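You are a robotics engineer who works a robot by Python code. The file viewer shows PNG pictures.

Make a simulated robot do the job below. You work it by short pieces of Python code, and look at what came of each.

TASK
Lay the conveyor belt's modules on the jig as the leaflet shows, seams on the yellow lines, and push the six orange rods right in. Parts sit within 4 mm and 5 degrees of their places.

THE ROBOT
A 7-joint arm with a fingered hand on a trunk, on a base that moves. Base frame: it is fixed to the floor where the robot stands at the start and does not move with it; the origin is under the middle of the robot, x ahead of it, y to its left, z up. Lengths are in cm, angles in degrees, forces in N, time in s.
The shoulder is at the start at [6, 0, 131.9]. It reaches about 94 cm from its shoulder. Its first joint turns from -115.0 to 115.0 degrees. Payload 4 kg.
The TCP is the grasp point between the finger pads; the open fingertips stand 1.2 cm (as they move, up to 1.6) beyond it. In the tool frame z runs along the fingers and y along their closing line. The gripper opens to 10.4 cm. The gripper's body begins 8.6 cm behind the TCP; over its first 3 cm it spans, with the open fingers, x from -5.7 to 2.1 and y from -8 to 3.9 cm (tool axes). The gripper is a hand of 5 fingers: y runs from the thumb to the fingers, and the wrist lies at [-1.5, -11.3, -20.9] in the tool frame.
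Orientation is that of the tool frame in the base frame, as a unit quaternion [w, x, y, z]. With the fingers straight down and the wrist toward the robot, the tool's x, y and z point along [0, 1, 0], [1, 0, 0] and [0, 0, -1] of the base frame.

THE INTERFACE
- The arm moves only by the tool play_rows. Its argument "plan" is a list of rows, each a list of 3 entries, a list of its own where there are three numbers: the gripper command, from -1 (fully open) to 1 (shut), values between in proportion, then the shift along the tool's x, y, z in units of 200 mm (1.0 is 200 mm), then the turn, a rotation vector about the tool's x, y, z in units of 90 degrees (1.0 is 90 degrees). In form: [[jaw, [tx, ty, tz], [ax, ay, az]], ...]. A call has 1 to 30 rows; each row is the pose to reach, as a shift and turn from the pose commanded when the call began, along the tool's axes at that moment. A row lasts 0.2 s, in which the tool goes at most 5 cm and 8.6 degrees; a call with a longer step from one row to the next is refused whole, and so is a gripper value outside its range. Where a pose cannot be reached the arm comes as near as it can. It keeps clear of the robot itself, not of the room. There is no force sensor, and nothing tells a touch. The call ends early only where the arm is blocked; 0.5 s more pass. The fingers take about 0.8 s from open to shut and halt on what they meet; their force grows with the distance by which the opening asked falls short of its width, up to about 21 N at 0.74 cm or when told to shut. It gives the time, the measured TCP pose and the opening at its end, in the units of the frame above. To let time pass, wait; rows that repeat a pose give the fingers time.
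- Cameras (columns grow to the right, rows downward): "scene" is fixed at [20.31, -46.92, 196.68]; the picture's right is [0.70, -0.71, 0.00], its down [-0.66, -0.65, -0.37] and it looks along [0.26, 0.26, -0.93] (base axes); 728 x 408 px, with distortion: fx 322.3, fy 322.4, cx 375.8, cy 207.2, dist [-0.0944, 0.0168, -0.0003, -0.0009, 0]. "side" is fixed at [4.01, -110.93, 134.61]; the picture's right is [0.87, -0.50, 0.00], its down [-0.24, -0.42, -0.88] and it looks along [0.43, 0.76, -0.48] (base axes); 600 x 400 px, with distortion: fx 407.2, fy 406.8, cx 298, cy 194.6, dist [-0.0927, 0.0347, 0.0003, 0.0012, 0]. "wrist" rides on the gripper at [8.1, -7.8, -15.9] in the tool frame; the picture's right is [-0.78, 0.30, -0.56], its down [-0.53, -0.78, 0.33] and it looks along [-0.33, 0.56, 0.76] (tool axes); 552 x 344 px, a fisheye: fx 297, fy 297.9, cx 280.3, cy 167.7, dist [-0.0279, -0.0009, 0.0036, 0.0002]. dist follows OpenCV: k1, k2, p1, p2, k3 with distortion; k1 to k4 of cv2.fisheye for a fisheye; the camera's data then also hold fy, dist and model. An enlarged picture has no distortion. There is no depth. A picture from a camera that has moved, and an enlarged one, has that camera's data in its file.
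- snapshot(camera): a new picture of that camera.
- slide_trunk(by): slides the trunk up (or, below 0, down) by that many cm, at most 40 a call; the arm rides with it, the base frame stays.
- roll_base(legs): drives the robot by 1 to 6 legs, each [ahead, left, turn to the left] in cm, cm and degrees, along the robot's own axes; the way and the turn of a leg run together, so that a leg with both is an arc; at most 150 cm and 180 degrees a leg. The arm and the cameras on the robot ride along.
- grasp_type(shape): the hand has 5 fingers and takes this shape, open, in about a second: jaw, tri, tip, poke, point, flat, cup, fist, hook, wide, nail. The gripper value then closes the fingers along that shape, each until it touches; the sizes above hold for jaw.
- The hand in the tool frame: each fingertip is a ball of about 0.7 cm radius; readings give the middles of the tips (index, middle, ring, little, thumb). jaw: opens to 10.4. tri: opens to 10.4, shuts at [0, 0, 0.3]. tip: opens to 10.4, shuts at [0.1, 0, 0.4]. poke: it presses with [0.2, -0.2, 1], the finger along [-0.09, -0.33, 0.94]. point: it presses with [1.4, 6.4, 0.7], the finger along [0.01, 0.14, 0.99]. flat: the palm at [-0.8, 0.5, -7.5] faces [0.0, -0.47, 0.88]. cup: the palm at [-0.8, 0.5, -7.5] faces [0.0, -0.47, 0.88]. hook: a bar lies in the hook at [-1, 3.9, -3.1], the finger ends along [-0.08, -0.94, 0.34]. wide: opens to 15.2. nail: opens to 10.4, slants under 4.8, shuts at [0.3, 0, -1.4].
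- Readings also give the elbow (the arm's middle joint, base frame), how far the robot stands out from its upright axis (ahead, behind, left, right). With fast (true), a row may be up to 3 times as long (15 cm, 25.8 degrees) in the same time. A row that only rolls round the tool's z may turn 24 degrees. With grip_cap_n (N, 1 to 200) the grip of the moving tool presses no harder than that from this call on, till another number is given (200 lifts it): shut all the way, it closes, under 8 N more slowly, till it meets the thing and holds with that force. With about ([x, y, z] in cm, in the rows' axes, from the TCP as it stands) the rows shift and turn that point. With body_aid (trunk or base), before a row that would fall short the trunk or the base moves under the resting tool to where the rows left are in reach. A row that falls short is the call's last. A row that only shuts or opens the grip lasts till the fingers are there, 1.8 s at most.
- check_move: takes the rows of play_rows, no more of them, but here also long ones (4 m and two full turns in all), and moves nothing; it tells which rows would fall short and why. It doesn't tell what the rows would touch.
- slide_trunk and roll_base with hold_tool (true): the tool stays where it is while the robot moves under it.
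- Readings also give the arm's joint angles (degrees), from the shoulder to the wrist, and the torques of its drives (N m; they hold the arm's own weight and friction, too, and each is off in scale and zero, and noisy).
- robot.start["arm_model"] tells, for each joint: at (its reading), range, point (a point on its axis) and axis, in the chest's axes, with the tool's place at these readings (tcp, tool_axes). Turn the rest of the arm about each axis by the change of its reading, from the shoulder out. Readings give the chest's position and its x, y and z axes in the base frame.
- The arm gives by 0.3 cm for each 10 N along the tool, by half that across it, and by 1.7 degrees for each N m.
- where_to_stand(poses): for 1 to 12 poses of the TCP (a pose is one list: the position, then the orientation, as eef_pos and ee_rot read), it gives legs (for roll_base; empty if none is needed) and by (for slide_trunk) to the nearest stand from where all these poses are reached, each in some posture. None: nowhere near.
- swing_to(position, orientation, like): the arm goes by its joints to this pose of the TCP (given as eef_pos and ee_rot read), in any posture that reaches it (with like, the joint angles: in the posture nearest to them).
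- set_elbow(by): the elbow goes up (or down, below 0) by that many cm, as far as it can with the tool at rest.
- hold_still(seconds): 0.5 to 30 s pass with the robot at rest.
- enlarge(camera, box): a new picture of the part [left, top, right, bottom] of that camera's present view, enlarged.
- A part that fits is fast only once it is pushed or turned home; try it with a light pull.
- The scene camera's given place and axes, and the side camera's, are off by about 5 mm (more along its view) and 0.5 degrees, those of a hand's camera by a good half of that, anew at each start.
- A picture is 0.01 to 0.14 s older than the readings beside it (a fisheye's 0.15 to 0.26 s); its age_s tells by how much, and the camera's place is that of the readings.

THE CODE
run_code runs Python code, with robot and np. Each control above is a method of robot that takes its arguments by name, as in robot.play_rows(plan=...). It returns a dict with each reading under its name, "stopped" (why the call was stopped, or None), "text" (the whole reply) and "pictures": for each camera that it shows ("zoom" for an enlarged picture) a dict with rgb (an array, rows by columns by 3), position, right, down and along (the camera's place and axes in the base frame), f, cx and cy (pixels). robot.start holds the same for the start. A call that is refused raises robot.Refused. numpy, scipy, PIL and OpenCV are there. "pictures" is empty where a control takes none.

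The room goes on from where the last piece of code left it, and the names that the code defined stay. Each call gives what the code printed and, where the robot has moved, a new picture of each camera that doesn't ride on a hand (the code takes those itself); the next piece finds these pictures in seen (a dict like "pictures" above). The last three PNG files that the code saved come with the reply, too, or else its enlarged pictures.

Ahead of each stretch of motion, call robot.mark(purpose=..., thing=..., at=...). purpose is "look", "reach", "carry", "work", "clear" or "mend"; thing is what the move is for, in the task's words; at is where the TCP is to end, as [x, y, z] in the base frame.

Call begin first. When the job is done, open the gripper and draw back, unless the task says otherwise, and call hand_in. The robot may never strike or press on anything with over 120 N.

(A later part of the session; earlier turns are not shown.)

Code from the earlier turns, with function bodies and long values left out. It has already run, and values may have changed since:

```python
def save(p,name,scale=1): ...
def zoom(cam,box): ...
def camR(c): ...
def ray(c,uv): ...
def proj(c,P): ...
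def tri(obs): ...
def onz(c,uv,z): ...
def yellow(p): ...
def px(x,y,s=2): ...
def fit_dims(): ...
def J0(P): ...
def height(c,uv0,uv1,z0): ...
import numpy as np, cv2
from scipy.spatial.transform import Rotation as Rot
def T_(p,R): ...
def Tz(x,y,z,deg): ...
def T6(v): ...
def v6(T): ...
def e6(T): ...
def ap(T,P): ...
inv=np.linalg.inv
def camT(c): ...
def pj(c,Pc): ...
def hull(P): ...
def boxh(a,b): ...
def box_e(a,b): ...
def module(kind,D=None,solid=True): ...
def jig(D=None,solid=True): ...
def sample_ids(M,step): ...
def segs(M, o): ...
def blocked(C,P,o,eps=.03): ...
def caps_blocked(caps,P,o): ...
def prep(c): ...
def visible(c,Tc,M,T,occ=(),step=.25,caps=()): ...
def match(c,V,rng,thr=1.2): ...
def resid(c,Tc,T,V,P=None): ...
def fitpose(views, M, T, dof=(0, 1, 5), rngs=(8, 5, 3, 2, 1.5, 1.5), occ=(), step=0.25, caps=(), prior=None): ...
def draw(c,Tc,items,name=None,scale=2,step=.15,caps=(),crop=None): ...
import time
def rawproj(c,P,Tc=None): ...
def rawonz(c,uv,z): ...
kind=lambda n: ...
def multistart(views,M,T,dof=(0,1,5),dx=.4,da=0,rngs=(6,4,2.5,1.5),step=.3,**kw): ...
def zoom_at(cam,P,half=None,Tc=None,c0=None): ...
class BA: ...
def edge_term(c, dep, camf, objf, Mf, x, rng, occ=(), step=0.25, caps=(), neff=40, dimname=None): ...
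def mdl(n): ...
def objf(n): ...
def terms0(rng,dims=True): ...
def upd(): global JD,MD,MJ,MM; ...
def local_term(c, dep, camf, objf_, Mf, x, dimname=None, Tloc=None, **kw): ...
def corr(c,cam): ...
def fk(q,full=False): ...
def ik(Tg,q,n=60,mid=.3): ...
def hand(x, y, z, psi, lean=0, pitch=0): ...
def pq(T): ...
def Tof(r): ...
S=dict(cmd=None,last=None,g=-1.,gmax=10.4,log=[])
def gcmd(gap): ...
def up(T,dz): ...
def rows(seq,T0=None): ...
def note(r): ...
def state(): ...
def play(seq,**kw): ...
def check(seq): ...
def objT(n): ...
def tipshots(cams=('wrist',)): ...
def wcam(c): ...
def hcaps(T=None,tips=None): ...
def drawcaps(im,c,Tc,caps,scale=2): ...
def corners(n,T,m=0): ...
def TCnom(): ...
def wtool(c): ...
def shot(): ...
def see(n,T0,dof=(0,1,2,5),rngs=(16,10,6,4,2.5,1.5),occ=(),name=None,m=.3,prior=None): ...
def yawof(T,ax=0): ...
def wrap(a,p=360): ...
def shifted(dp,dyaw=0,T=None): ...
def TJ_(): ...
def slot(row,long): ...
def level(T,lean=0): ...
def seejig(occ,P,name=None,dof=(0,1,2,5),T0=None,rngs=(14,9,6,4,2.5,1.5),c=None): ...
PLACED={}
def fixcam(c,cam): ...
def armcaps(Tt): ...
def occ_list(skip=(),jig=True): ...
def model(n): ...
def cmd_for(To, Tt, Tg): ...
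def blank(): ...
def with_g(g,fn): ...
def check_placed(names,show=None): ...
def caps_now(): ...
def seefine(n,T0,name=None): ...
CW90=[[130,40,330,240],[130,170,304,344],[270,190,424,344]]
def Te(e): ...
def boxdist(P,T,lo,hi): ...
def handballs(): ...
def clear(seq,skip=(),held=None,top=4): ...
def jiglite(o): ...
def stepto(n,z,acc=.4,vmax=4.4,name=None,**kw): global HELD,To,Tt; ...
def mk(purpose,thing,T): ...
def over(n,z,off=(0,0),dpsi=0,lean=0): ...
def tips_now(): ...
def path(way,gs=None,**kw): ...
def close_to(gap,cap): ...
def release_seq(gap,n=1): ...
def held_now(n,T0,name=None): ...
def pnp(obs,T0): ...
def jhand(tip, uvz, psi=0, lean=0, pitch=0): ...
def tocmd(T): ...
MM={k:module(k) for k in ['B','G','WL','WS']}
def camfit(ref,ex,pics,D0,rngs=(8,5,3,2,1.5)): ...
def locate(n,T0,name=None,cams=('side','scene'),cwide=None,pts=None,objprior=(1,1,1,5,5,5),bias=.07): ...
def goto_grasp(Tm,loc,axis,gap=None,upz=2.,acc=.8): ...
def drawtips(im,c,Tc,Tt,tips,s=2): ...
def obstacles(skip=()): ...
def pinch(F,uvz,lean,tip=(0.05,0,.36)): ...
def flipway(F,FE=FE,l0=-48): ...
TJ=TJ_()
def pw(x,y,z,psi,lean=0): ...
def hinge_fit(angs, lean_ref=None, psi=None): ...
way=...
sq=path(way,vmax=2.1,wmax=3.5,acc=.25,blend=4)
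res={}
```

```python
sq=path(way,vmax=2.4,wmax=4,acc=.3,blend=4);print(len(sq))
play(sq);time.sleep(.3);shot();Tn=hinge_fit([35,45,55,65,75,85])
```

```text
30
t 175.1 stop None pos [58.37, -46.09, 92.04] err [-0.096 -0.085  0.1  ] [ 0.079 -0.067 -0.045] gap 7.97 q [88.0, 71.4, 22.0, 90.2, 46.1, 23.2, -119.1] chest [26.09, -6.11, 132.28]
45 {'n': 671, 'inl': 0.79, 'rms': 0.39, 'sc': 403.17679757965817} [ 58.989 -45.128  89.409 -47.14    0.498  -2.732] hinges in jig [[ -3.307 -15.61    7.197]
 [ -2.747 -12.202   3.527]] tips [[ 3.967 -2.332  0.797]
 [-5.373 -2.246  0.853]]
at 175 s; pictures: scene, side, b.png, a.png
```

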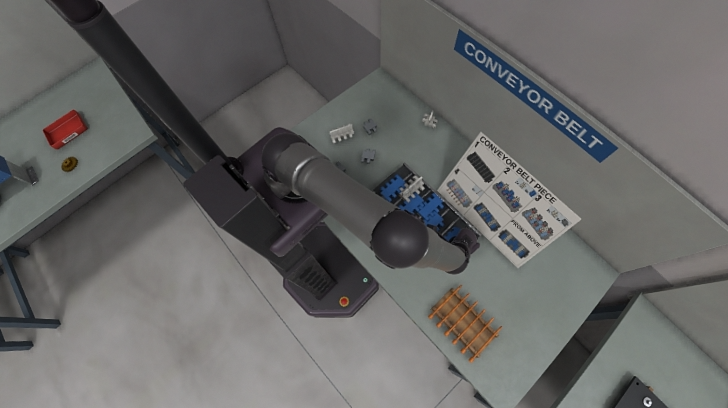

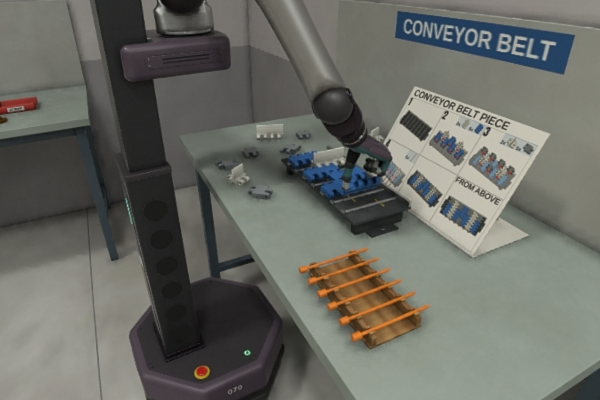

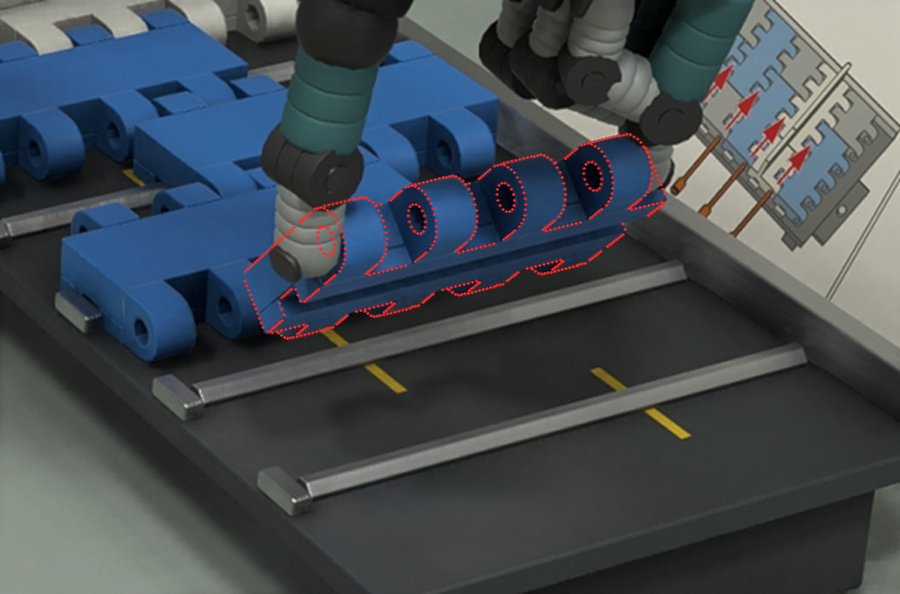

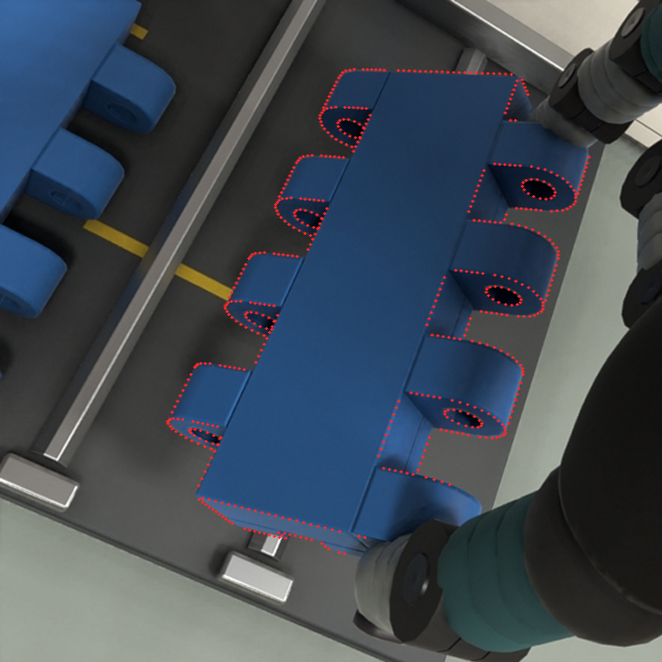

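```python
A0=ap(inv(TJ)@Tn,[-.63,-2.5,.79]);dyaw=-(yawof(Tn)-yawof(TJ));C0=S['cmd'].copy();hp=ap(inv(S['Tw']),ap(Tn,[-.63,-2.5,.79]));print(hp)
def Ato(A,lean=None,dyaw=dyaw):
    T=shifted([0,0,0],dyaw,C0)
    if lean is not None: T=hand(*T[:3,3],yawof(T,1),lean)
    T[:3,3]+=ap(C0,hp)+TJ[:3,:3]@(np.array(A)-A0)-ap(T,hp);return T
u=-2.52-.63
sq=path([Ato([u,-15.3,4.5],6),Ato([u,-16.45,3.3],4),Ato([u,-17.2,2.1],2)],vmax=.9,acc=.2,blend=.6);clear(sq,skip=['B2'])
play(sq);time.sleep(.3);shot();Tn=hinge_fit([10,15,20])
To,Tt=locate('B2',Tn,name='a.png',cwide=[[60,40,290,270],[110,150,304,344],[230,20,420,200]])
```

```text
[-0.134 -0.104  0.183]
clearance [('deck', (1.2, 10)), ('fence', (5.4, 9)), ('table', (5.6, 10)), ('B5', (6.6, 4))] of 11
t 177.6 stop None pos [58.56, -47.61, 86.87] err [ 0.028 -0.021  0.035] [ 0.189 -0.018  0.027] gap 7.97 q [89.7, 80.0, 24.8, 84.7, 45.2, 17.6, -124.7] chest [26.09, -6.11, 132.28]
10 {'n': 600, 'inl': 0.75, 'rms': 0.39, 'sc': 349.88088952477347} [ 59.309 -45.339  85.195 -16.256   0.598  -4.594] hinges in jig [[ -3.039 -16.839   2.072]
 [ -2.321 -12.053   0.666]] tips [[ 3.926 -2.497  0.74 ]
 [-5.324 -2.567  0.713]]
 wrist [ -2.373 -14.593   0.744 -15.835   0.51   -1.413] 0.91 cam [-0.034  0.091  0.208  0.325 -0.016 -0.168] 0.82 
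 fixed [ -2.354 -14.645   0.692 -14.865   0.188  -1.05 ] 371 0.9 [('held', 440, 0.9), ('side', 247, 0.69), ('scene', 124, 0.97)]
  B2 in jig [ -2.34  -14.636   0.664 -15.467   0.438  -1.315] | in tool [  2.15    0.653   1.983 161.993  -0.284  90.689] | tool-cmd [0.014 0.1   0.304] tips [[0.03, 4.49, 0.36], [-0.87, -0.18, -5.88], [-2.52, -0.55, -6.5], [-3.74, -0.49, -7.02], [0.08, -4.76, 0.29]]
at 178 s; pictures: scene, side, b.png, a.png
```

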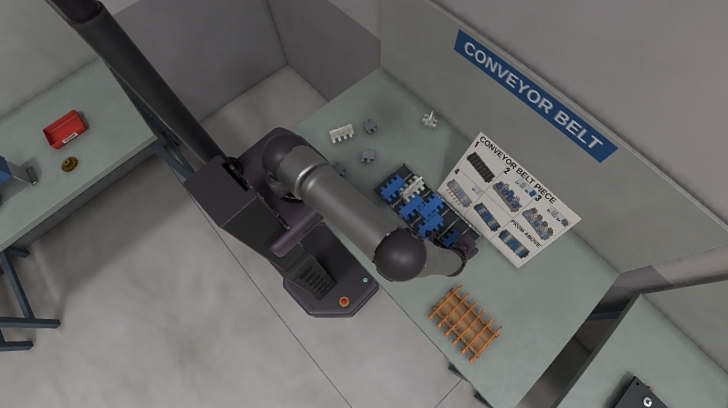

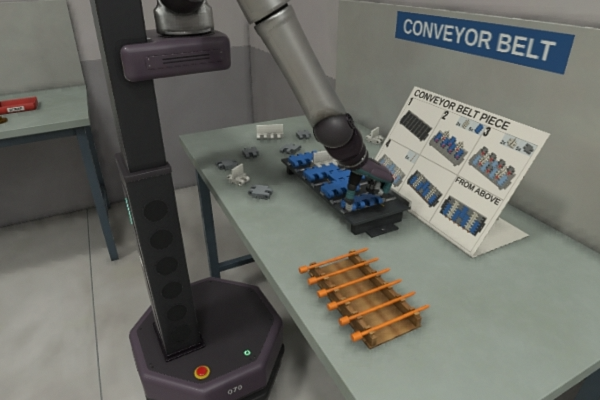

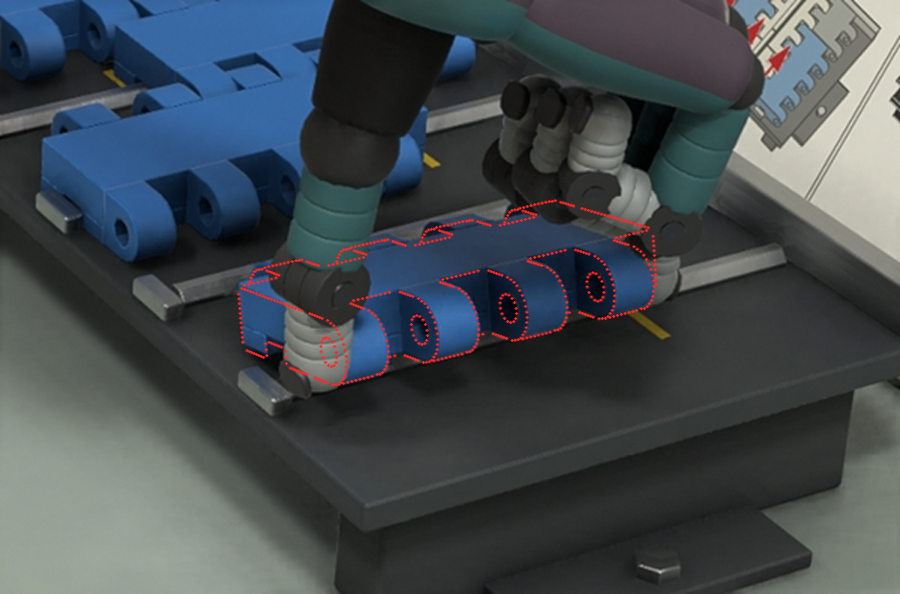

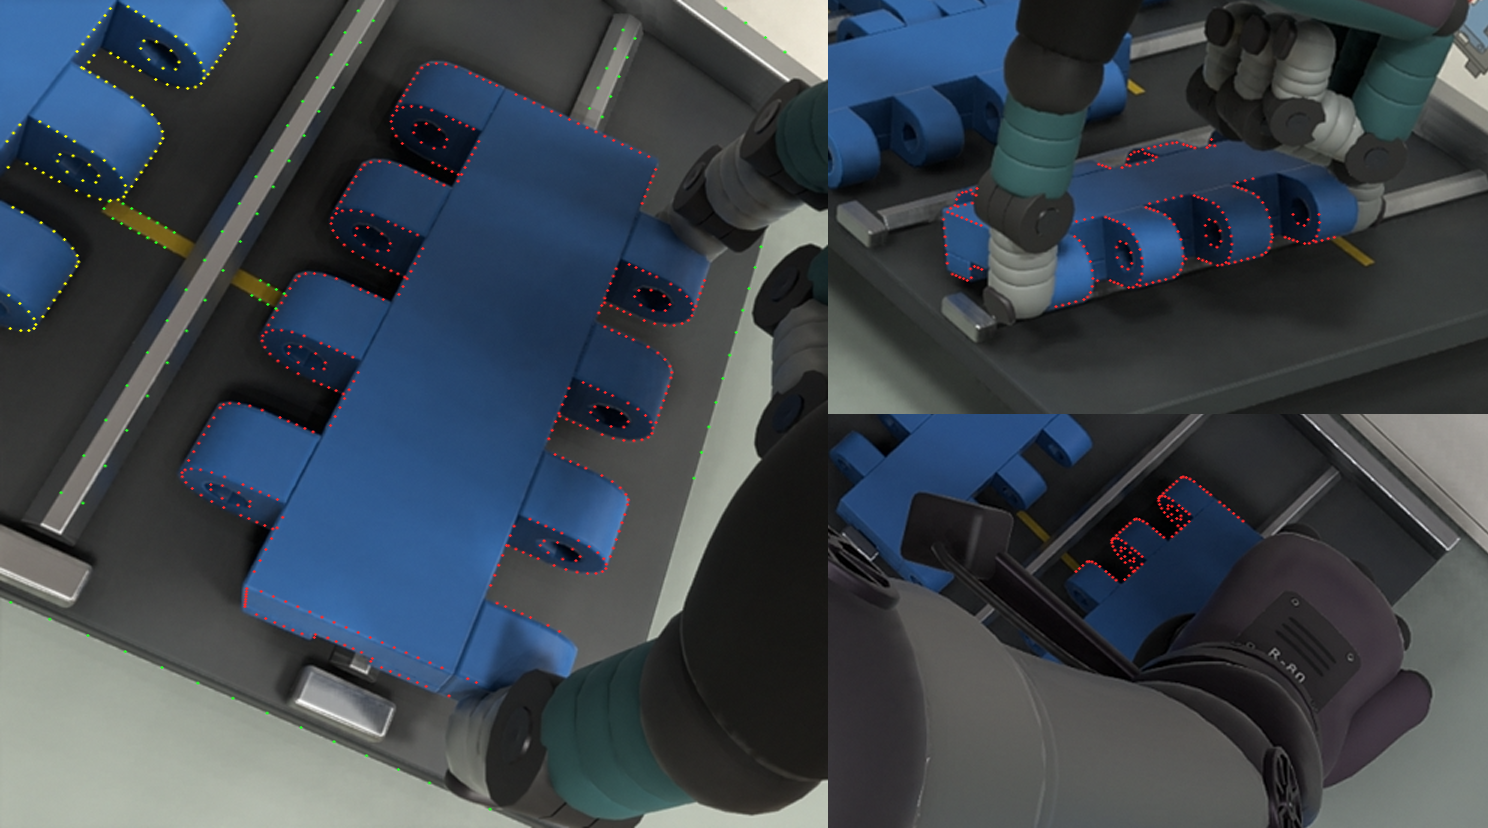

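```python
A0=ap(inv(TJ)@To,[-.63,-2.5,.79]);dyaw=-(yawof(To)-yawof(TJ));C0=S['cmd'].copy();hp=ap(inv(Tt),ap(To,[-.63,-2.5,.79]));print(A0,dyaw,hp)
u=-2.55-.63
sq=path([Ato([u,-17.42,1.85],None,dyaw),Ato([u,-17.5,1.0],None,dyaw)],vmax=.4,wmax=1.5,acc=.15,blend=.15)
play(sq);time.sleep(.3);shot()
To,Tt=locate('B2',TJ@Te([-2.55,-15,.1,-2.5,0,0]),name='a.png',cwide=[[60,40,290,270],[110,150,304,344],[230,20,420,200]])
```

```text
[ -3.009 -16.82    2.097] 1.314613400790181 [0.025 0.005 0.456]
t 179.3 stop None pos [58.18, -48.15, 85.78] err [-0.142  0.108  0.042] [ 0.27   0.042 -0.069] gap 7.98 q [89.1, 81.7, 23.6, 81.8, 44.1, 19.8, -124.4] chest [26.09, -6.11, 132.28]
 wrist [ -2.607 -15.05    0.19   -3.668   0.407   0.061] 0.92 cam [ 0.094 -0.002  0.201  0.06   0.006 -0.227] 0.84 
 fixed [ -2.616 -15.042   0.136  -2.725   0.21   -0.064] 392 0.86 [('held', 447, 0.86), ('side', 239, 0.66), ('scene', 151, 0.93)]
  B2 in jig [ -2.609 -15.043   0.123  -3.206   0.36    0.112] | in tool [  2.487   0.612   1.427 174.472  -0.368  90.37 ] | tool-cmd [-0.006  0.055  0.297] tips [[-0.01, 4.63, 0.4], [-0.87, -0.18, -5.88], [-2.52, -0.55, -6.5], [-3.74, -0.49, -7.02], [0.08, -4.76, 0.29]]
at 179 s; pictures: scene, side, a.png
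```

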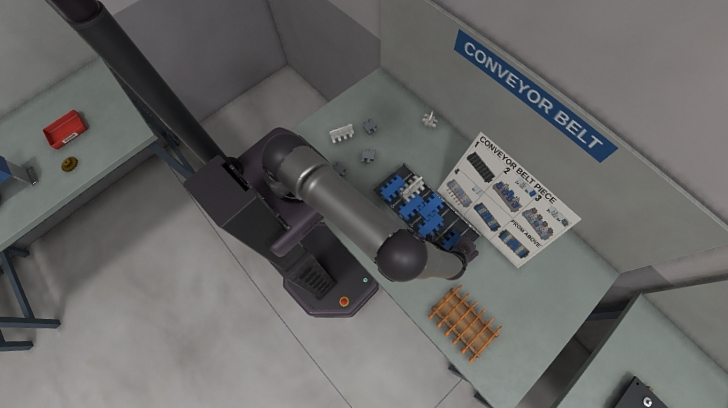

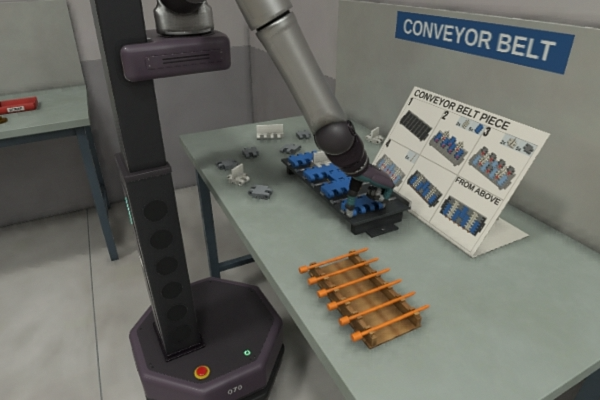

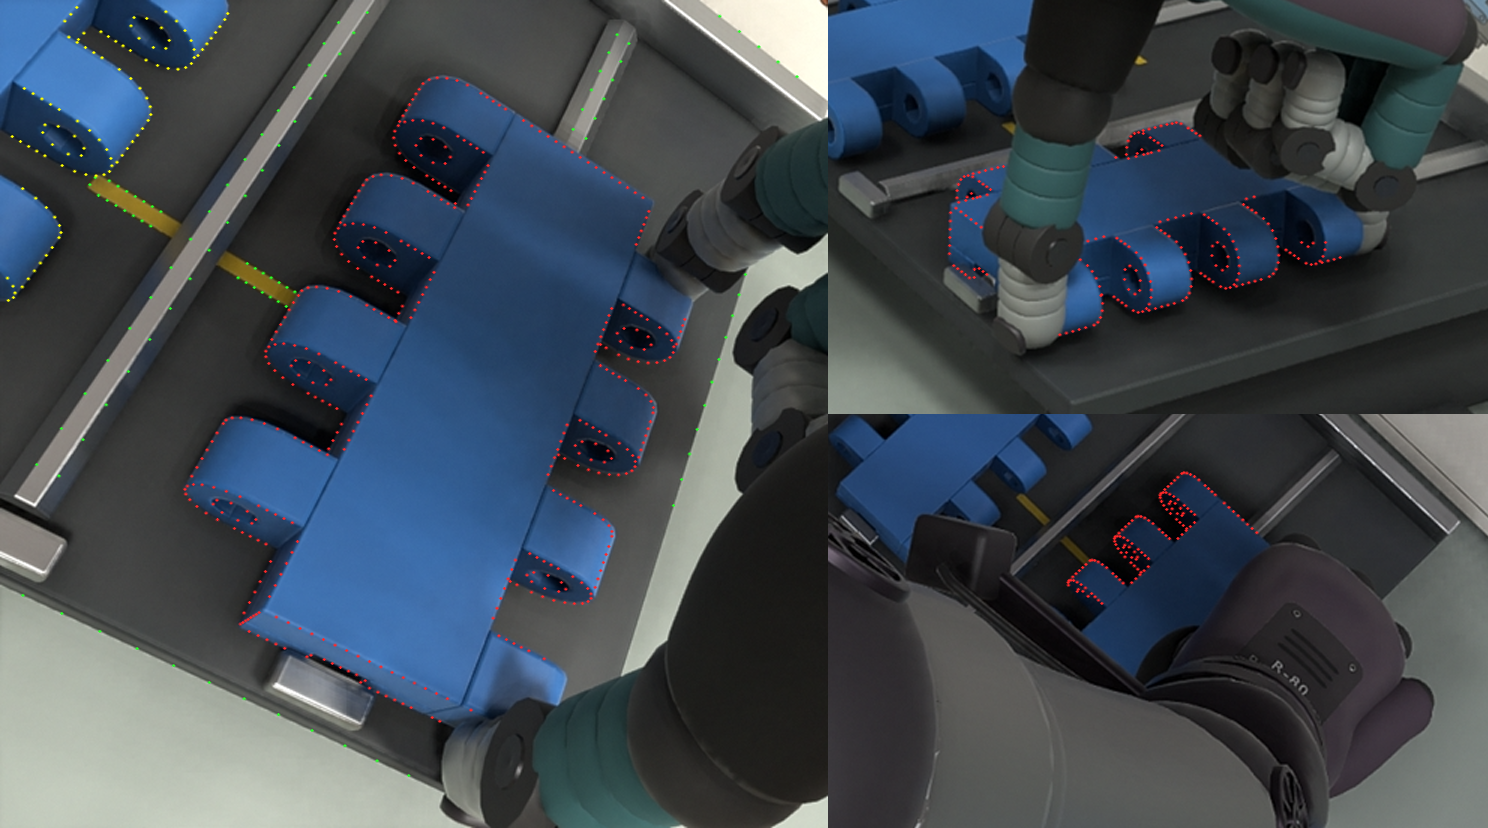

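```python
play(path([shifted(TJ[:3,:3]@np.array([.06,.02,-.15]))],acc=.15))
mk('clear','long blue module',up(S['cmd'],5))
play(release_seq(10.4))
time.sleep(.3);shot();PLACED['B2']=Tz(-2.55,-15.0,0,0)
To,Tt=locate('B2',TJ@PLACED['B2'],name='a.png',cwide=[[60,40,290,270],[110,150,304,344],[230,20,420,200]]);o=check_placed(['B5','B2'])
for dpsi,pt in((-90,90),(90,-90)):
    Tg=over('WL1',3.2,dpsi=dpsi);Tp=jhand([0,0,0],[2.45,-10,3.2],pt)
    print(yawof(Tg,1));r=check([(0,up(S['cmd'],8)),(0,hand(62,-15,95,yawof(Tg,1)/2)),(0,up(Tg,5)),(0,Tg),(0,up(Tg,10)),(0,up(Tp,6)),(0,Tp)])
```

```text
t 180.2 stop None pos [58.34, -48.22, 85.62] err [-0.043  0.022  0.032] [ 0.27   0.042 -0.069] gap 7.97 q [89.0, 81.9, 23.6, 81.6, 44.0, 19.8, -124.4] chest [26.08, -6.11, 132.28]
t 185.4 stop None pos [58.36, -48.2, 85.59] err [-0.023  0.042  0.002] [ 0.353  0.121 -0.067] gap 9.24 q [88.9, 81.9, 23.6, 81.6, 44.0, 19.7, -124.4] chest [26.09, -6.12, 132.28]
 wrist [ -2.555 -15.015  -0.012  -0.088   0.067  -0.054] 0.92 cam [-0.043  0.055  0.111  0.006  0.042 -0.073] 0.84 
 fixed [ -2.56  -15.01    0.006  -0.144  -0.039  -0.049] 391 0.87 [('held', 485, 0.9), ('side', 243, 0.84), ('scene', 148, 0.94)]
  B2 in jig [ -2.562 -15.009   0.005  -0.106   0.022  -0.049] | in tool [  2.539   0.619   1.247 177.642   0.061  90.471] | tool-cmd [-0.027  0.027  0.152] tips [[0.14, 5.93, 0.19], [-0.94, -0.39, -4.63], [-2.49, -0.73, -5.58], [-3.58, -0.82, -6.17], [0.11, -6.01, 0.07]]
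B5 [-2.648 -5.013  0.017  0.037  0.006  0.538] {'n': 567, 'inl': 0.88, 'rms': 0.32, 'sc': 414.083203828188}
B2 [ -2.562 -15.012   0.009  -0.127  -0.036  -0.053] {'n': 391, 'inl': 0.85, 'rms': 0.3, 'sc': 263.2103707196394}
66.46372075136927
7 rows: every row is in reach
fingertips at the last pose, as now bent (base frame): [[64.6, -35.1, 87.6], [65.2, -41.4, 92.5], [66.8, -41.8, 93.4], [67.9, -42.0, 94.0], [63.9, -47.0, 87.7]]
-113.53627924863076
7 rows: every row is in reach
fingertips at the last pose, as now bent (base frame): [[64.1, -46.9, 87.6], [63.5, -40.5, 92.5], [61.9, -40.1, 93.4], [60.8, -40.0, 94.0], [64.8, -35.0, 87.7]]
at 192 s; pictures: scene, side, a.png
```

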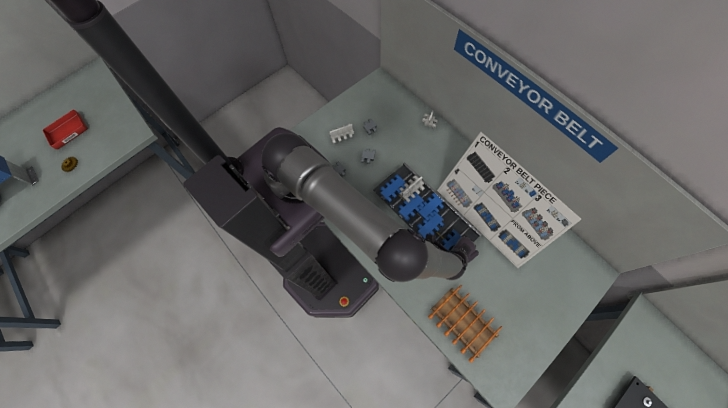

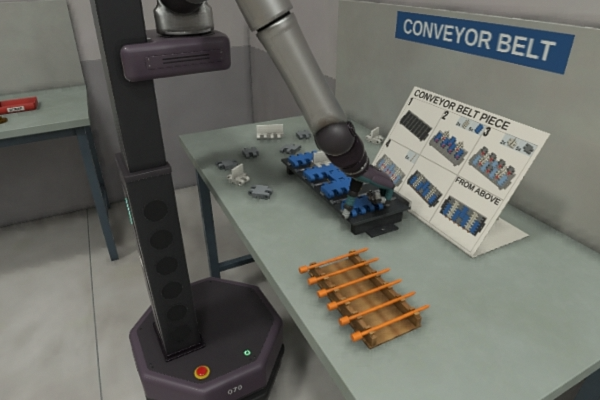

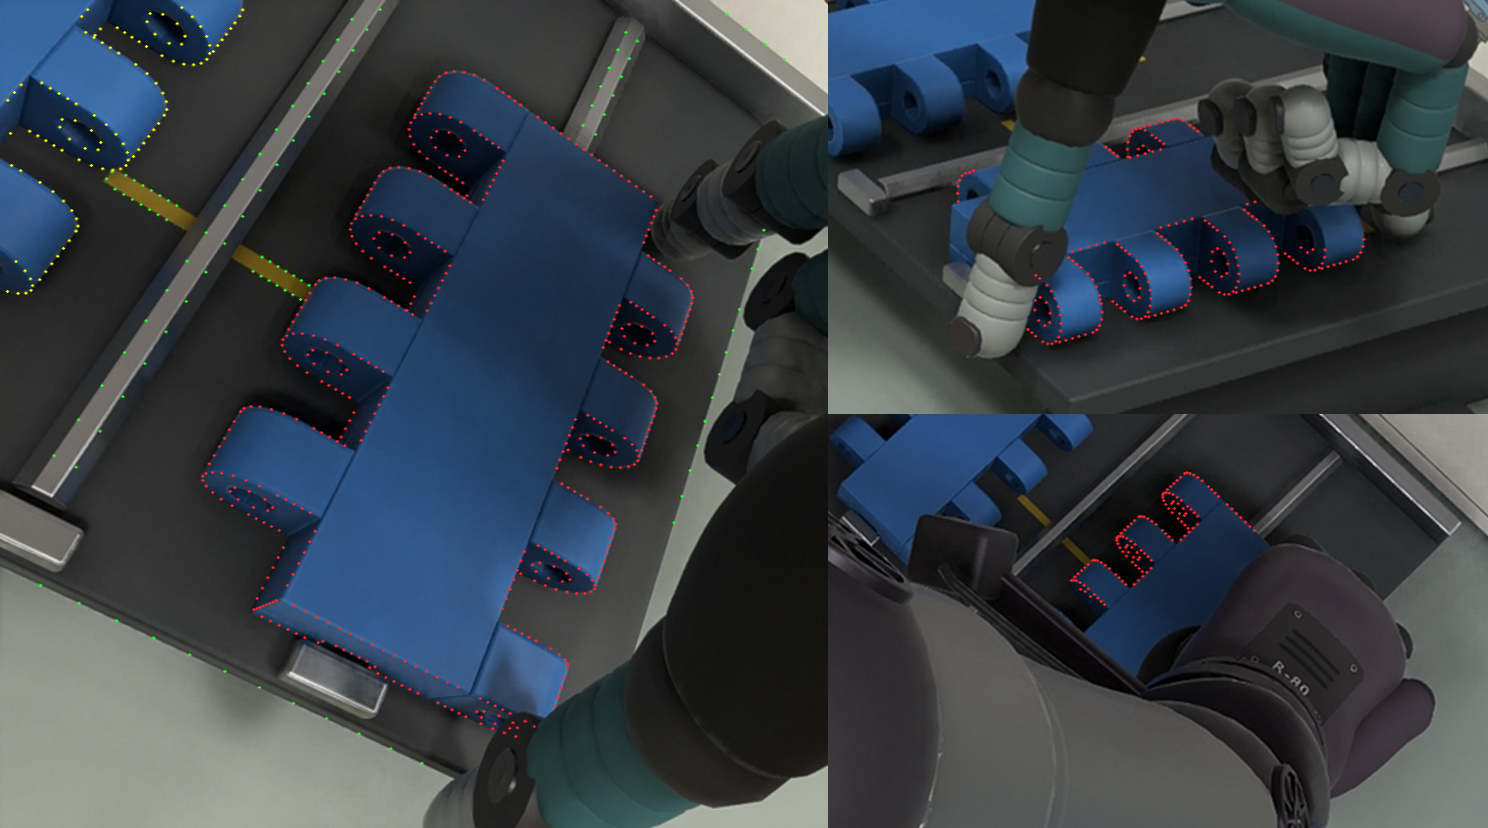

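```python
PLACED['B2']=Tz(-2.562,-15.01,0,-.05);PLACED['B5']=Tz(-2.645,-5.01,0,.5)
Th=over('WL1',7.,dpsi=90);Tg=over('WL1',3.2,dpsi=90)
sq=path([up(S['cmd'],4),hand(59,-38,93,-15),hand(64,-5,94,-75),up(Th,2),Th],blend=4);clear(sq,top=5);r=check(sq)
play(sq[:0]+sq) if False else None
mk('reach','long white module',Tg)
play(sq)
r=robot.grasp_type(shape='tri');S['gmax']=10.4;S['g']=-1.;note(r);print(r['fingertips'],r['finger_gap'])
time.sleep(.3);w=shot();Tm=seefine('WL1',objT('WL1'),'a.png')
```

```text
clearance [('B2', (-0.3, 0)), ('deck', (0.8, 0)), ('WL2fin', (3.6, 9)), ('fence', (4.1, 0)), ('WL1fin', (4.7, 16))] of 20
20 rows: every row is in reach
fingertips at the last pose, as now bent (base frame): [[63.7, 13.4, 87.0], [65.3, 19.6, 91.8], [64.0, 20.5, 92.7], [63.0, 21.0, 93.4], [68.5, 24.3, 87.0]]
t 200.8 stop None pos [66.02, 18.83, 87.16] err [ 0.002 -0.042  0.04 ] [-0.112  0.023 -0.005] gap 9.24 q [-10.1, 99.5, 59.4, 71.7, 100.6, -93.6, 15.4] chest [26.39, -5.8, 132.44]
[[0.91, 5.76, 0.3], [-0.86, 5.3, 0.45], [-2.49, -0.73, -5.58], [-3.58, -0.82, -6.17], [0.02, -6.04, 0.11]] 10.17
WL1 [ 66.103  19.143  80.141  -0.255  -0.118 156.39 ] {'n': 490, 'inl': 0.84, 'rms': 0.3, 'sc': 337.1834757051895}
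at 202 s; pictures: scene, side, a.png
```

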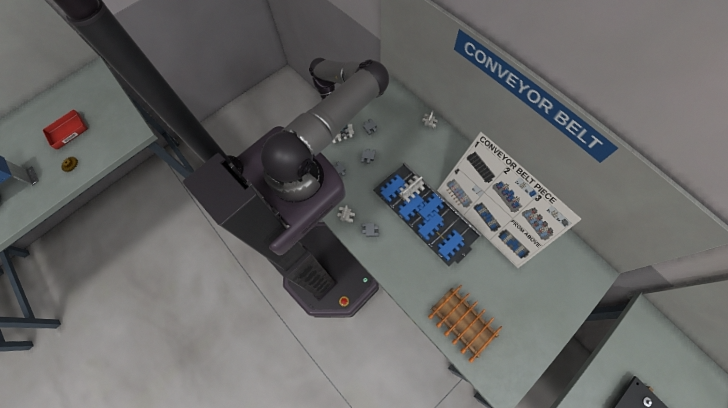

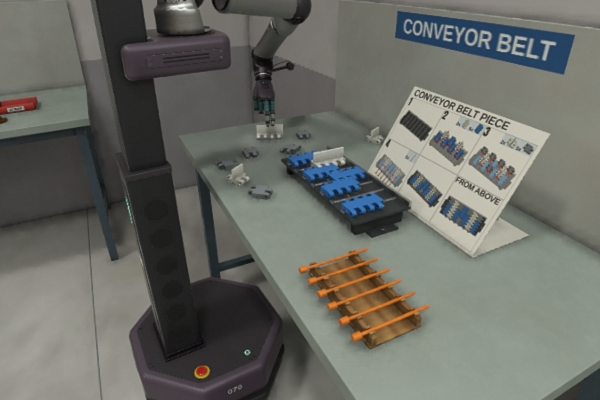

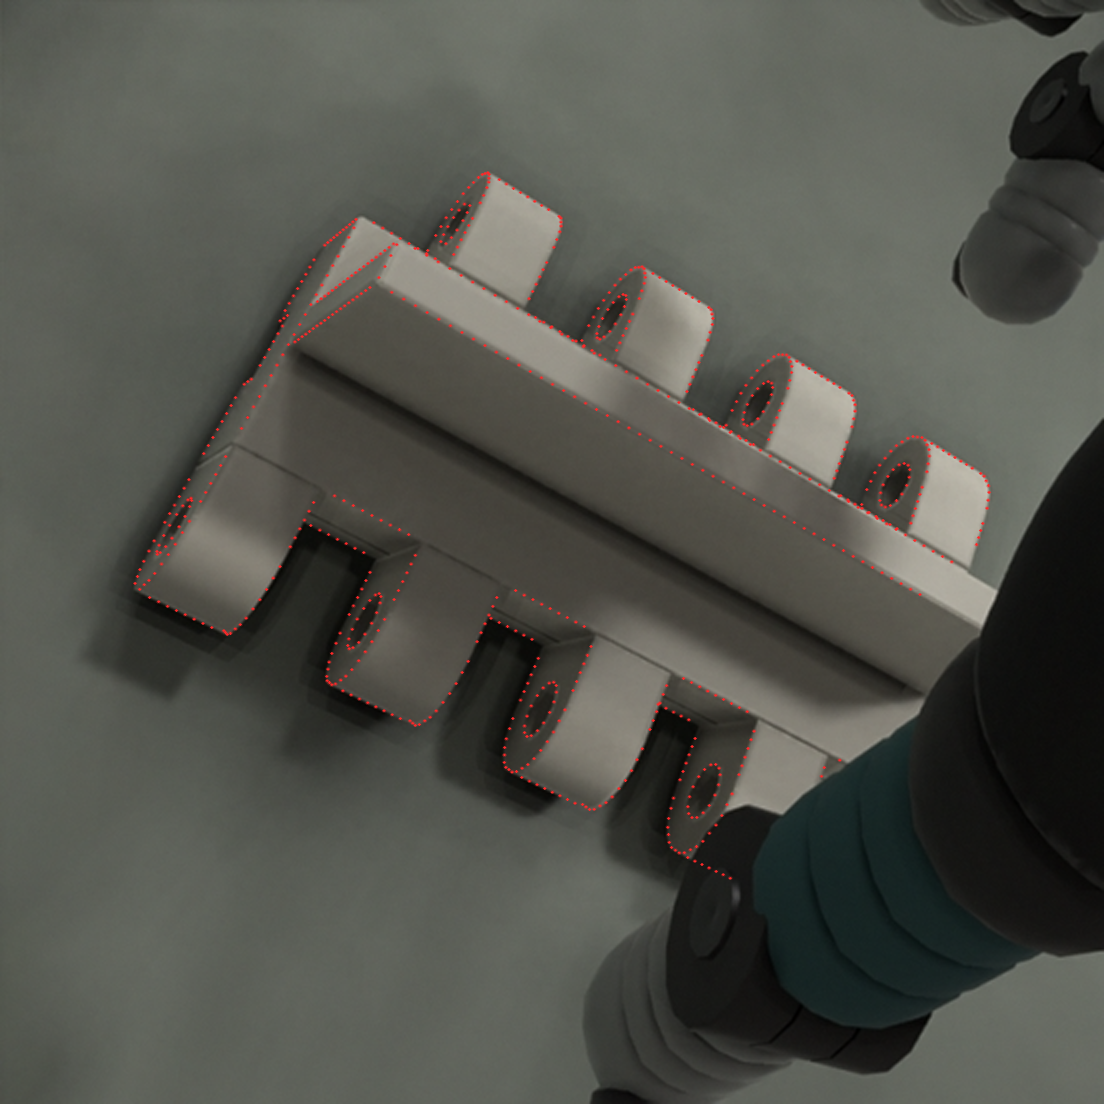

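```python
goto_grasp(Tm,[0,0,3.2],0,gap=3.2)
close_to(0,12)
mk('carry','long white module',jhand([0,0,0],[2.42,-10,3.2],-90))
play(path([up(S['cmd'],1.5)],acc=.3,vmax=1.))
HELD=held_now('WL1',up(Tm,1.5),'a.png');print(S['last']['fingertips']);o=check_placed(['B2','B5'])
```

```text
step [-0.054  0.221 -3.842] 0.05374233252297245
t 203.6 stop None pos [65.93, 19.09, 83.22] err [-0.033 -0.002 -0.058] [-0.136 -0.089 -0.059] gap 3.2 q [-12.4, 103.5, 57.7, 66.3, 99.2, -91.1, 13.5] chest [26.38, -5.79, 132.44]
t 205.7 stop None pos [65.92, 19.09, 83.2] err [-0.043 -0.002 -0.078] [-0.136 -0.089 -0.059] gap 0.24 q [-12.4, 103.6, 57.7, 66.3, 99.2, -91.1, 13.6] chest [26.39, -5.79, 132.44]
[[0.97, 0.45, 0.36], [-0.89, 0.56, 0.34], [-2.48, -0.68, -6.22], [-3.64, -0.67, -6.71], [-0.04, -1.05, 0.32]]
t 207.1 stop None pos [65.98, 19.12, 84.78] err [0.017 0.028 0.002] [-0.136 -0.089 -0.059] gap 0.12 q [-11.6, 101.9, 58.3, 68.5, 99.9, -92.0, 14.4] chest [26.39, -5.79, 132.44]
{'n': 356, 'inl': 0.31, 'rms': 0.43, 'sc': 67.03478929988844} in tool [ -0.171  -0.244   3.809 176.895   2.753 179.245]
[[0.97, 0.45, 0.36], [-0.92, 0.63, 0.45], [-2.47, -0.48, -6.49], [-3.71, -0.49, -7.02], [-0.04, -1.05, 0.32]]
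B2 [ -2.567 -15.019   0.003   0.052  -0.039  -0.023] {'n': 955, 'inl': 0.86, 'rms': 0.3, 'sc': 697.6265506295317}
B5 [-2.645 -5.013  0.013  0.061 -0.072  0.465] {'n': 879, 'inl': 0.86, 'rms': 0.32, 'sc': 629.668288052905}
at 207 s; pictures: scene, side, a.png
```

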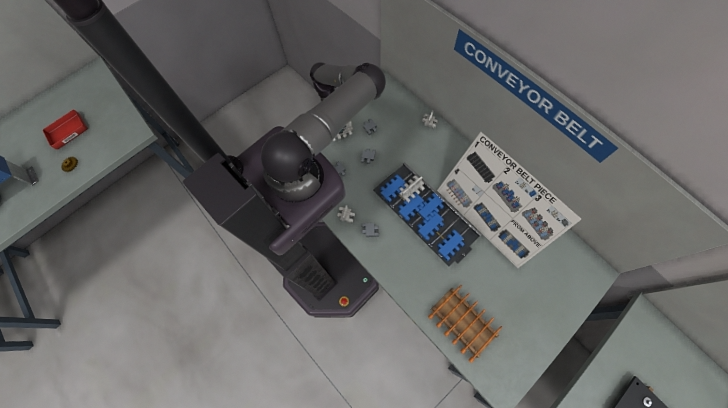

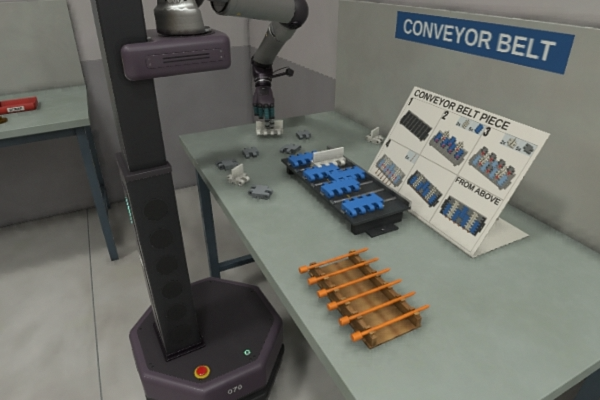

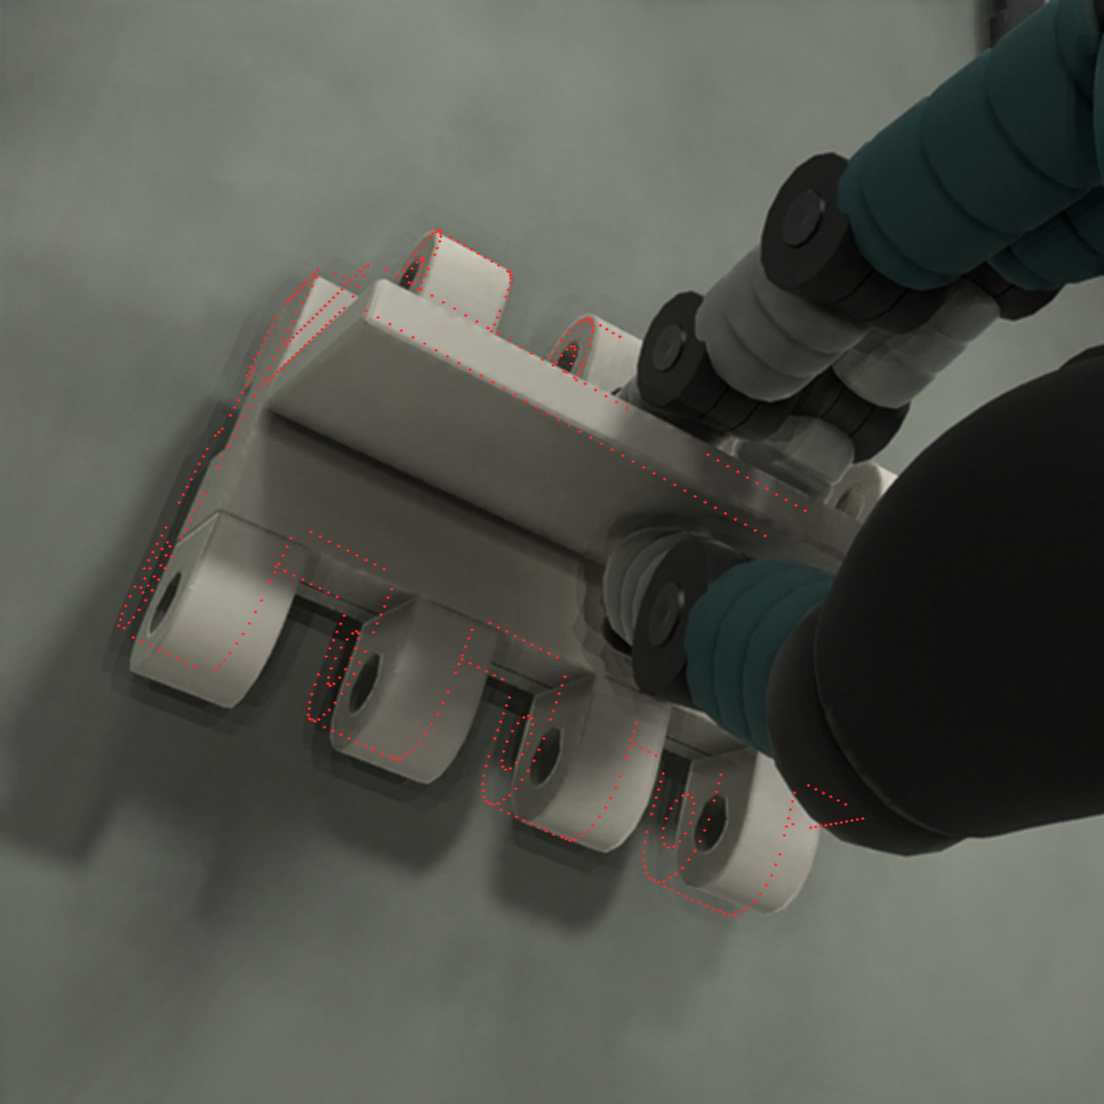

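```python
def held_multi(n,H0,name='a.png',starts=None):
    w=S['w'];T0=S['Tw']@H0;c=zoom_at('wrist',corners(n,T0,.6),Tc=wcam(w),c0=w);cp=caps_now();M=model(n);best=None
    for d in starts or [(0,0,0,0,0,0)]+[(0,y,0,r,0,a) for y in(-.35,.0,.35) for r in(-4,0,4) for a in(-3,3)]:
        T,i=fitpose([(c,wcam(c))],M,S['Tw']@T6(np.array(d,float))@H0,dof=range(6),rngs=(16,10,6,4,2.5,1.5),caps=cp)
        if best is None or i['sc']>best[1]['sc']:best=(T,i)
        if i['inl']>.78:break
    T,i=best;H=inv(S['Tw'])@T;print(i,'in tool',e6(H))
    if name: draw(c,wcam(c),[(M,T)],name,1.5,caps=cp)
    return H
HELD=held_multi('WL1',Te([0,-.3,3.2,180,0,180]))
```

```text
{'n': 351, 'inl': 0.83, 'rms': 0.28, 'sc': 244.5321900319883} in tool [ -0.117  -0.429   3.195 176.228   1.305 175.414]
at 207 s; pictures: a.png
```

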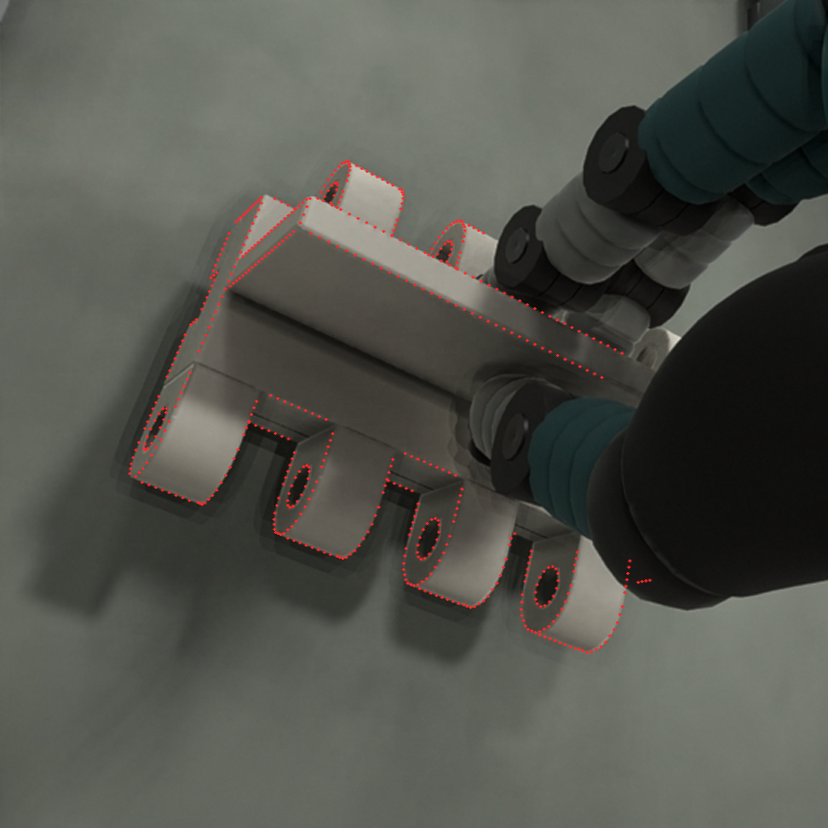

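```python
def orient(H,want):
    # the module's two ends are alike: take the frame whose x is nearest the jig's u for a hand at heading want
    T=hand(0,0,0,want)@H
    return H@Tz(0,0,0,180) if abs(wrap(yawof(T)-yawof(TJ)))>90 else H
HELD=orient(HELD,-93)
tgt=TJ@Tz(2.405,-10,0,0);Tend=up(tgt,2.5)@inv(HELD);print(e6(Tend),yawof(Tend,1))
sq=path([hand(66,15,90,-112),hand(65.6,-8,94.4,-103),hand(65,-28,94.4,-92),up(Tend,1.8),Tend],vmax=3.0,wmax=5,acc=.4,blend=4);clear(sq,skip=['WL1'],held=('WL1',HELD),top=6);r=check(sq)
play(sq);time.sleep(.3);shot();HELD=held_multi('WL1',HELD,None);To,Tt=locate('WL1',S['Tw']@HELD,name='a.png',cwide=CW90)
```

```text
[ 64.354 -41.181  90.306 176.343  -1.599  -7.858] -97.96012515562252
clearance [('B2', (0.9, 29)), ('B5', (0.9, 29)), ('fence', (1.2, 29)), ('table', (1.3, 0)), ('WL2fin', (1.8, 17)), ('deck', (2.5, 29))] of 30
30 rows: every row is in reach
fingertips at the last pose, as now bent (base frame): [[65.1, -41.7, 90.0], [63.3, -41.7, 90.0], [61.7, -39.9, 96.7], [60.6, -39.7, 97.2], [64.4, -40.1, 90.0]]
t 214.1 stop None pos [64.19, -41.16, 90.23] err [-0.164  0.021 -0.076] [-0.125  0.207 -0.017] gap 0.0 q [60.5, 75.1, 28.9, 101.0, 60.6, -59.7, -25.7] chest [26.31, -6.04, 132.32]
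{'n': 357, 'inl': 0.84, 'rms': 0.28, 'sc': 260.62218993013806} in tool [  -0.082   -0.444    3.219 -176.424   -1.498   -4.684]
 wrist [  2.569 -10.267   2.49   -0.36    0.263   0.11 ] 0.83 cam [-0.011 -0.242  0.051 -0.046  0.038 -0.104] 0.88 
 fixed [  2.571 -10.113   2.526  -0.088   0.423   0.161] 638 0.79 [('held', 412, 0.82), ('side', 404, 0.72), ('scene', 235, 0.86)]
  WL1 in jig [  2.572 -10.137   2.533  -0.308   0.313   0.07 ] | in tool [  -0.115   -0.545    3.23  -176.366   -1.559   -4.656] | tool-cmd [ 0.144 -0.248  0.076] tips [[0.86, 0.42, 0.37], [-0.92, 0.63, 0.45], [-2.43, -0.46, -6.72], [-3.69, -0.47, -7.11], [-0.04, -1.05, 0.32]]
at 214 s; pictures: scene, side, a.png
```

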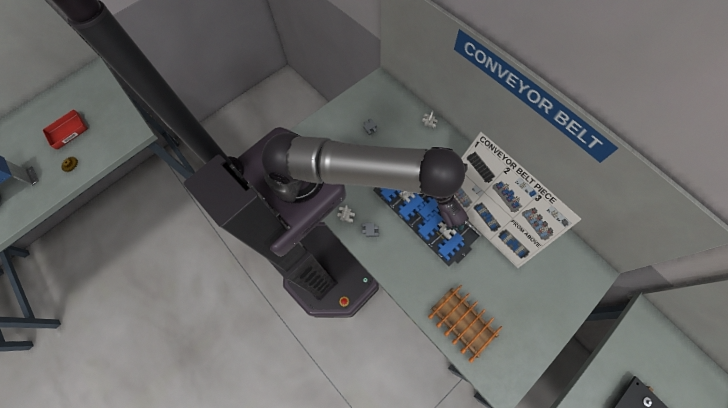

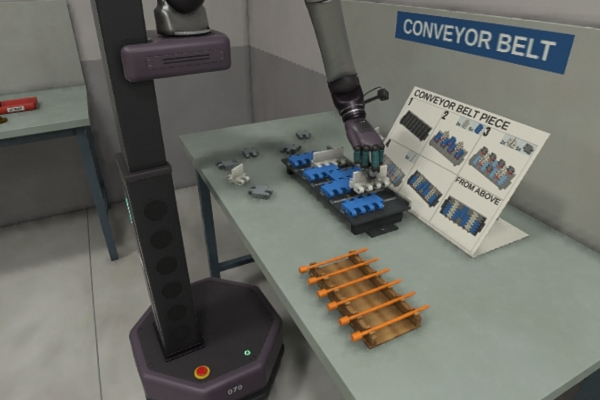

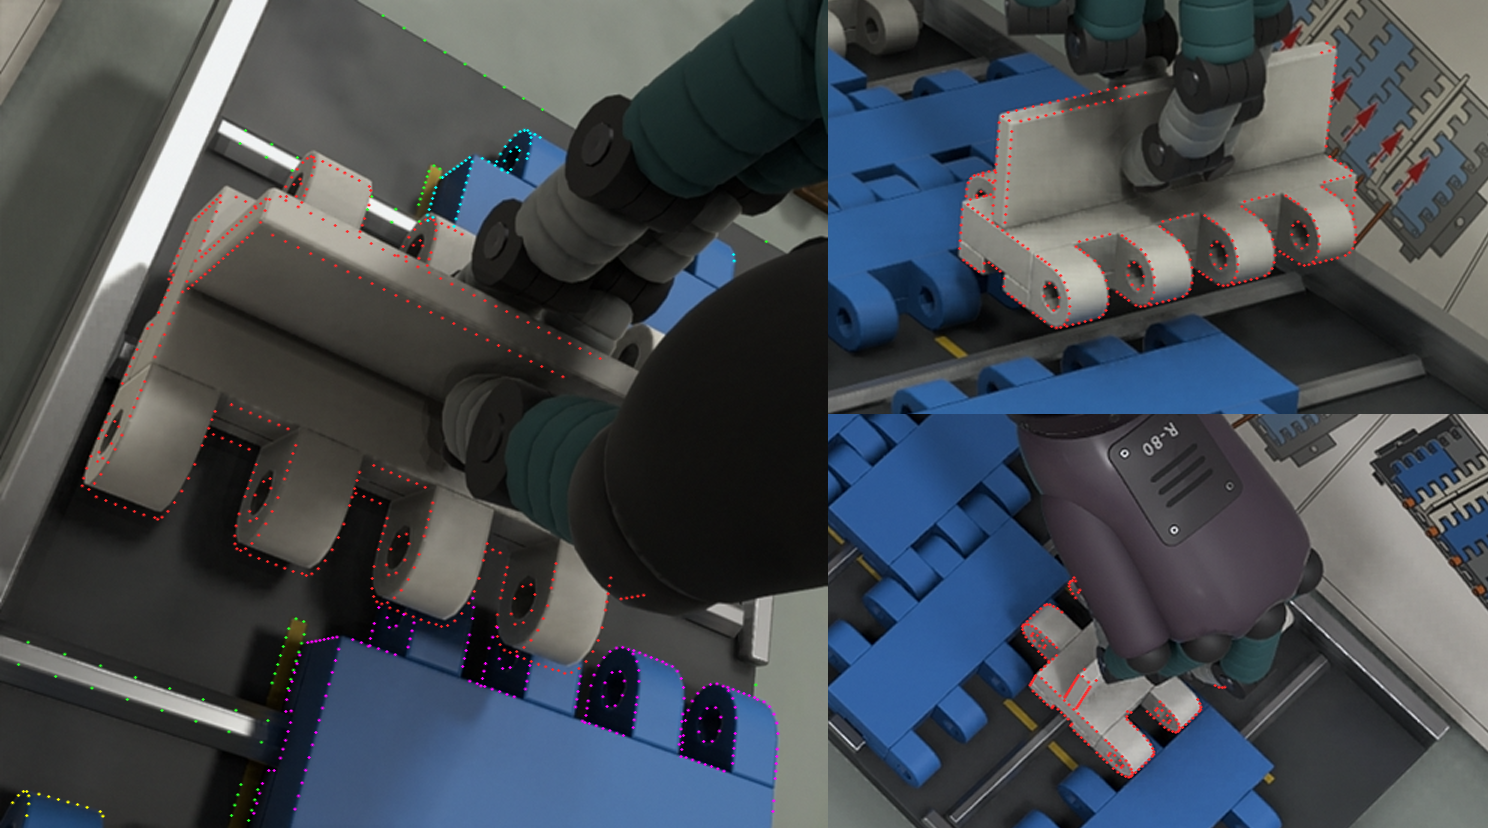

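```python
tgt=TJ@Tz(2.405,-9.97,0,0)
stepto('WL1',1.72,acc=.2,vmax=.6,name='a.png',cwide=CW90)
```

```text
t 215.5 stop None pos [64.1, -41.08, 89.54] err [-0.079 -0.061  0.049] [0.125 0.04  0.077] gap 0.0 q [60.6, 76.1, 28.5, 100.7, 59.7, -59.1, -24.8] chest [26.31, -6.04, 132.32]
 wrist [ 2.426 -9.979  1.802  0.039  0.039  0.123] 0.88 cam [ 0.093 -0.182  0.156 -0.26   0.09   0.014] 0.83 
 fixed [ 2.37  -9.969  1.789  0.293  0.074  0.048] 628 0.74 [('held', 408, 0.87), ('side', 402, 0.68), ('scene', 225, 0.82)]
  WL1 in jig [ 2.373 -9.97   1.779  0.103  0.089  0.088] | in tool [  -0.163   -0.431    3.306 -176.288   -1.529   -4.656] | tool-cmd [ 0.18  -0.14   0.206] tips [[0.86, 0.42, 0.37], [-0.92, 0.63, 0.45], [-2.43, -0.46, -6.72], [-3.69, -0.47, -7.11], [-0.04, -1.05, 0.32]]
at 215 s; pictures: scene, side, a.png
```

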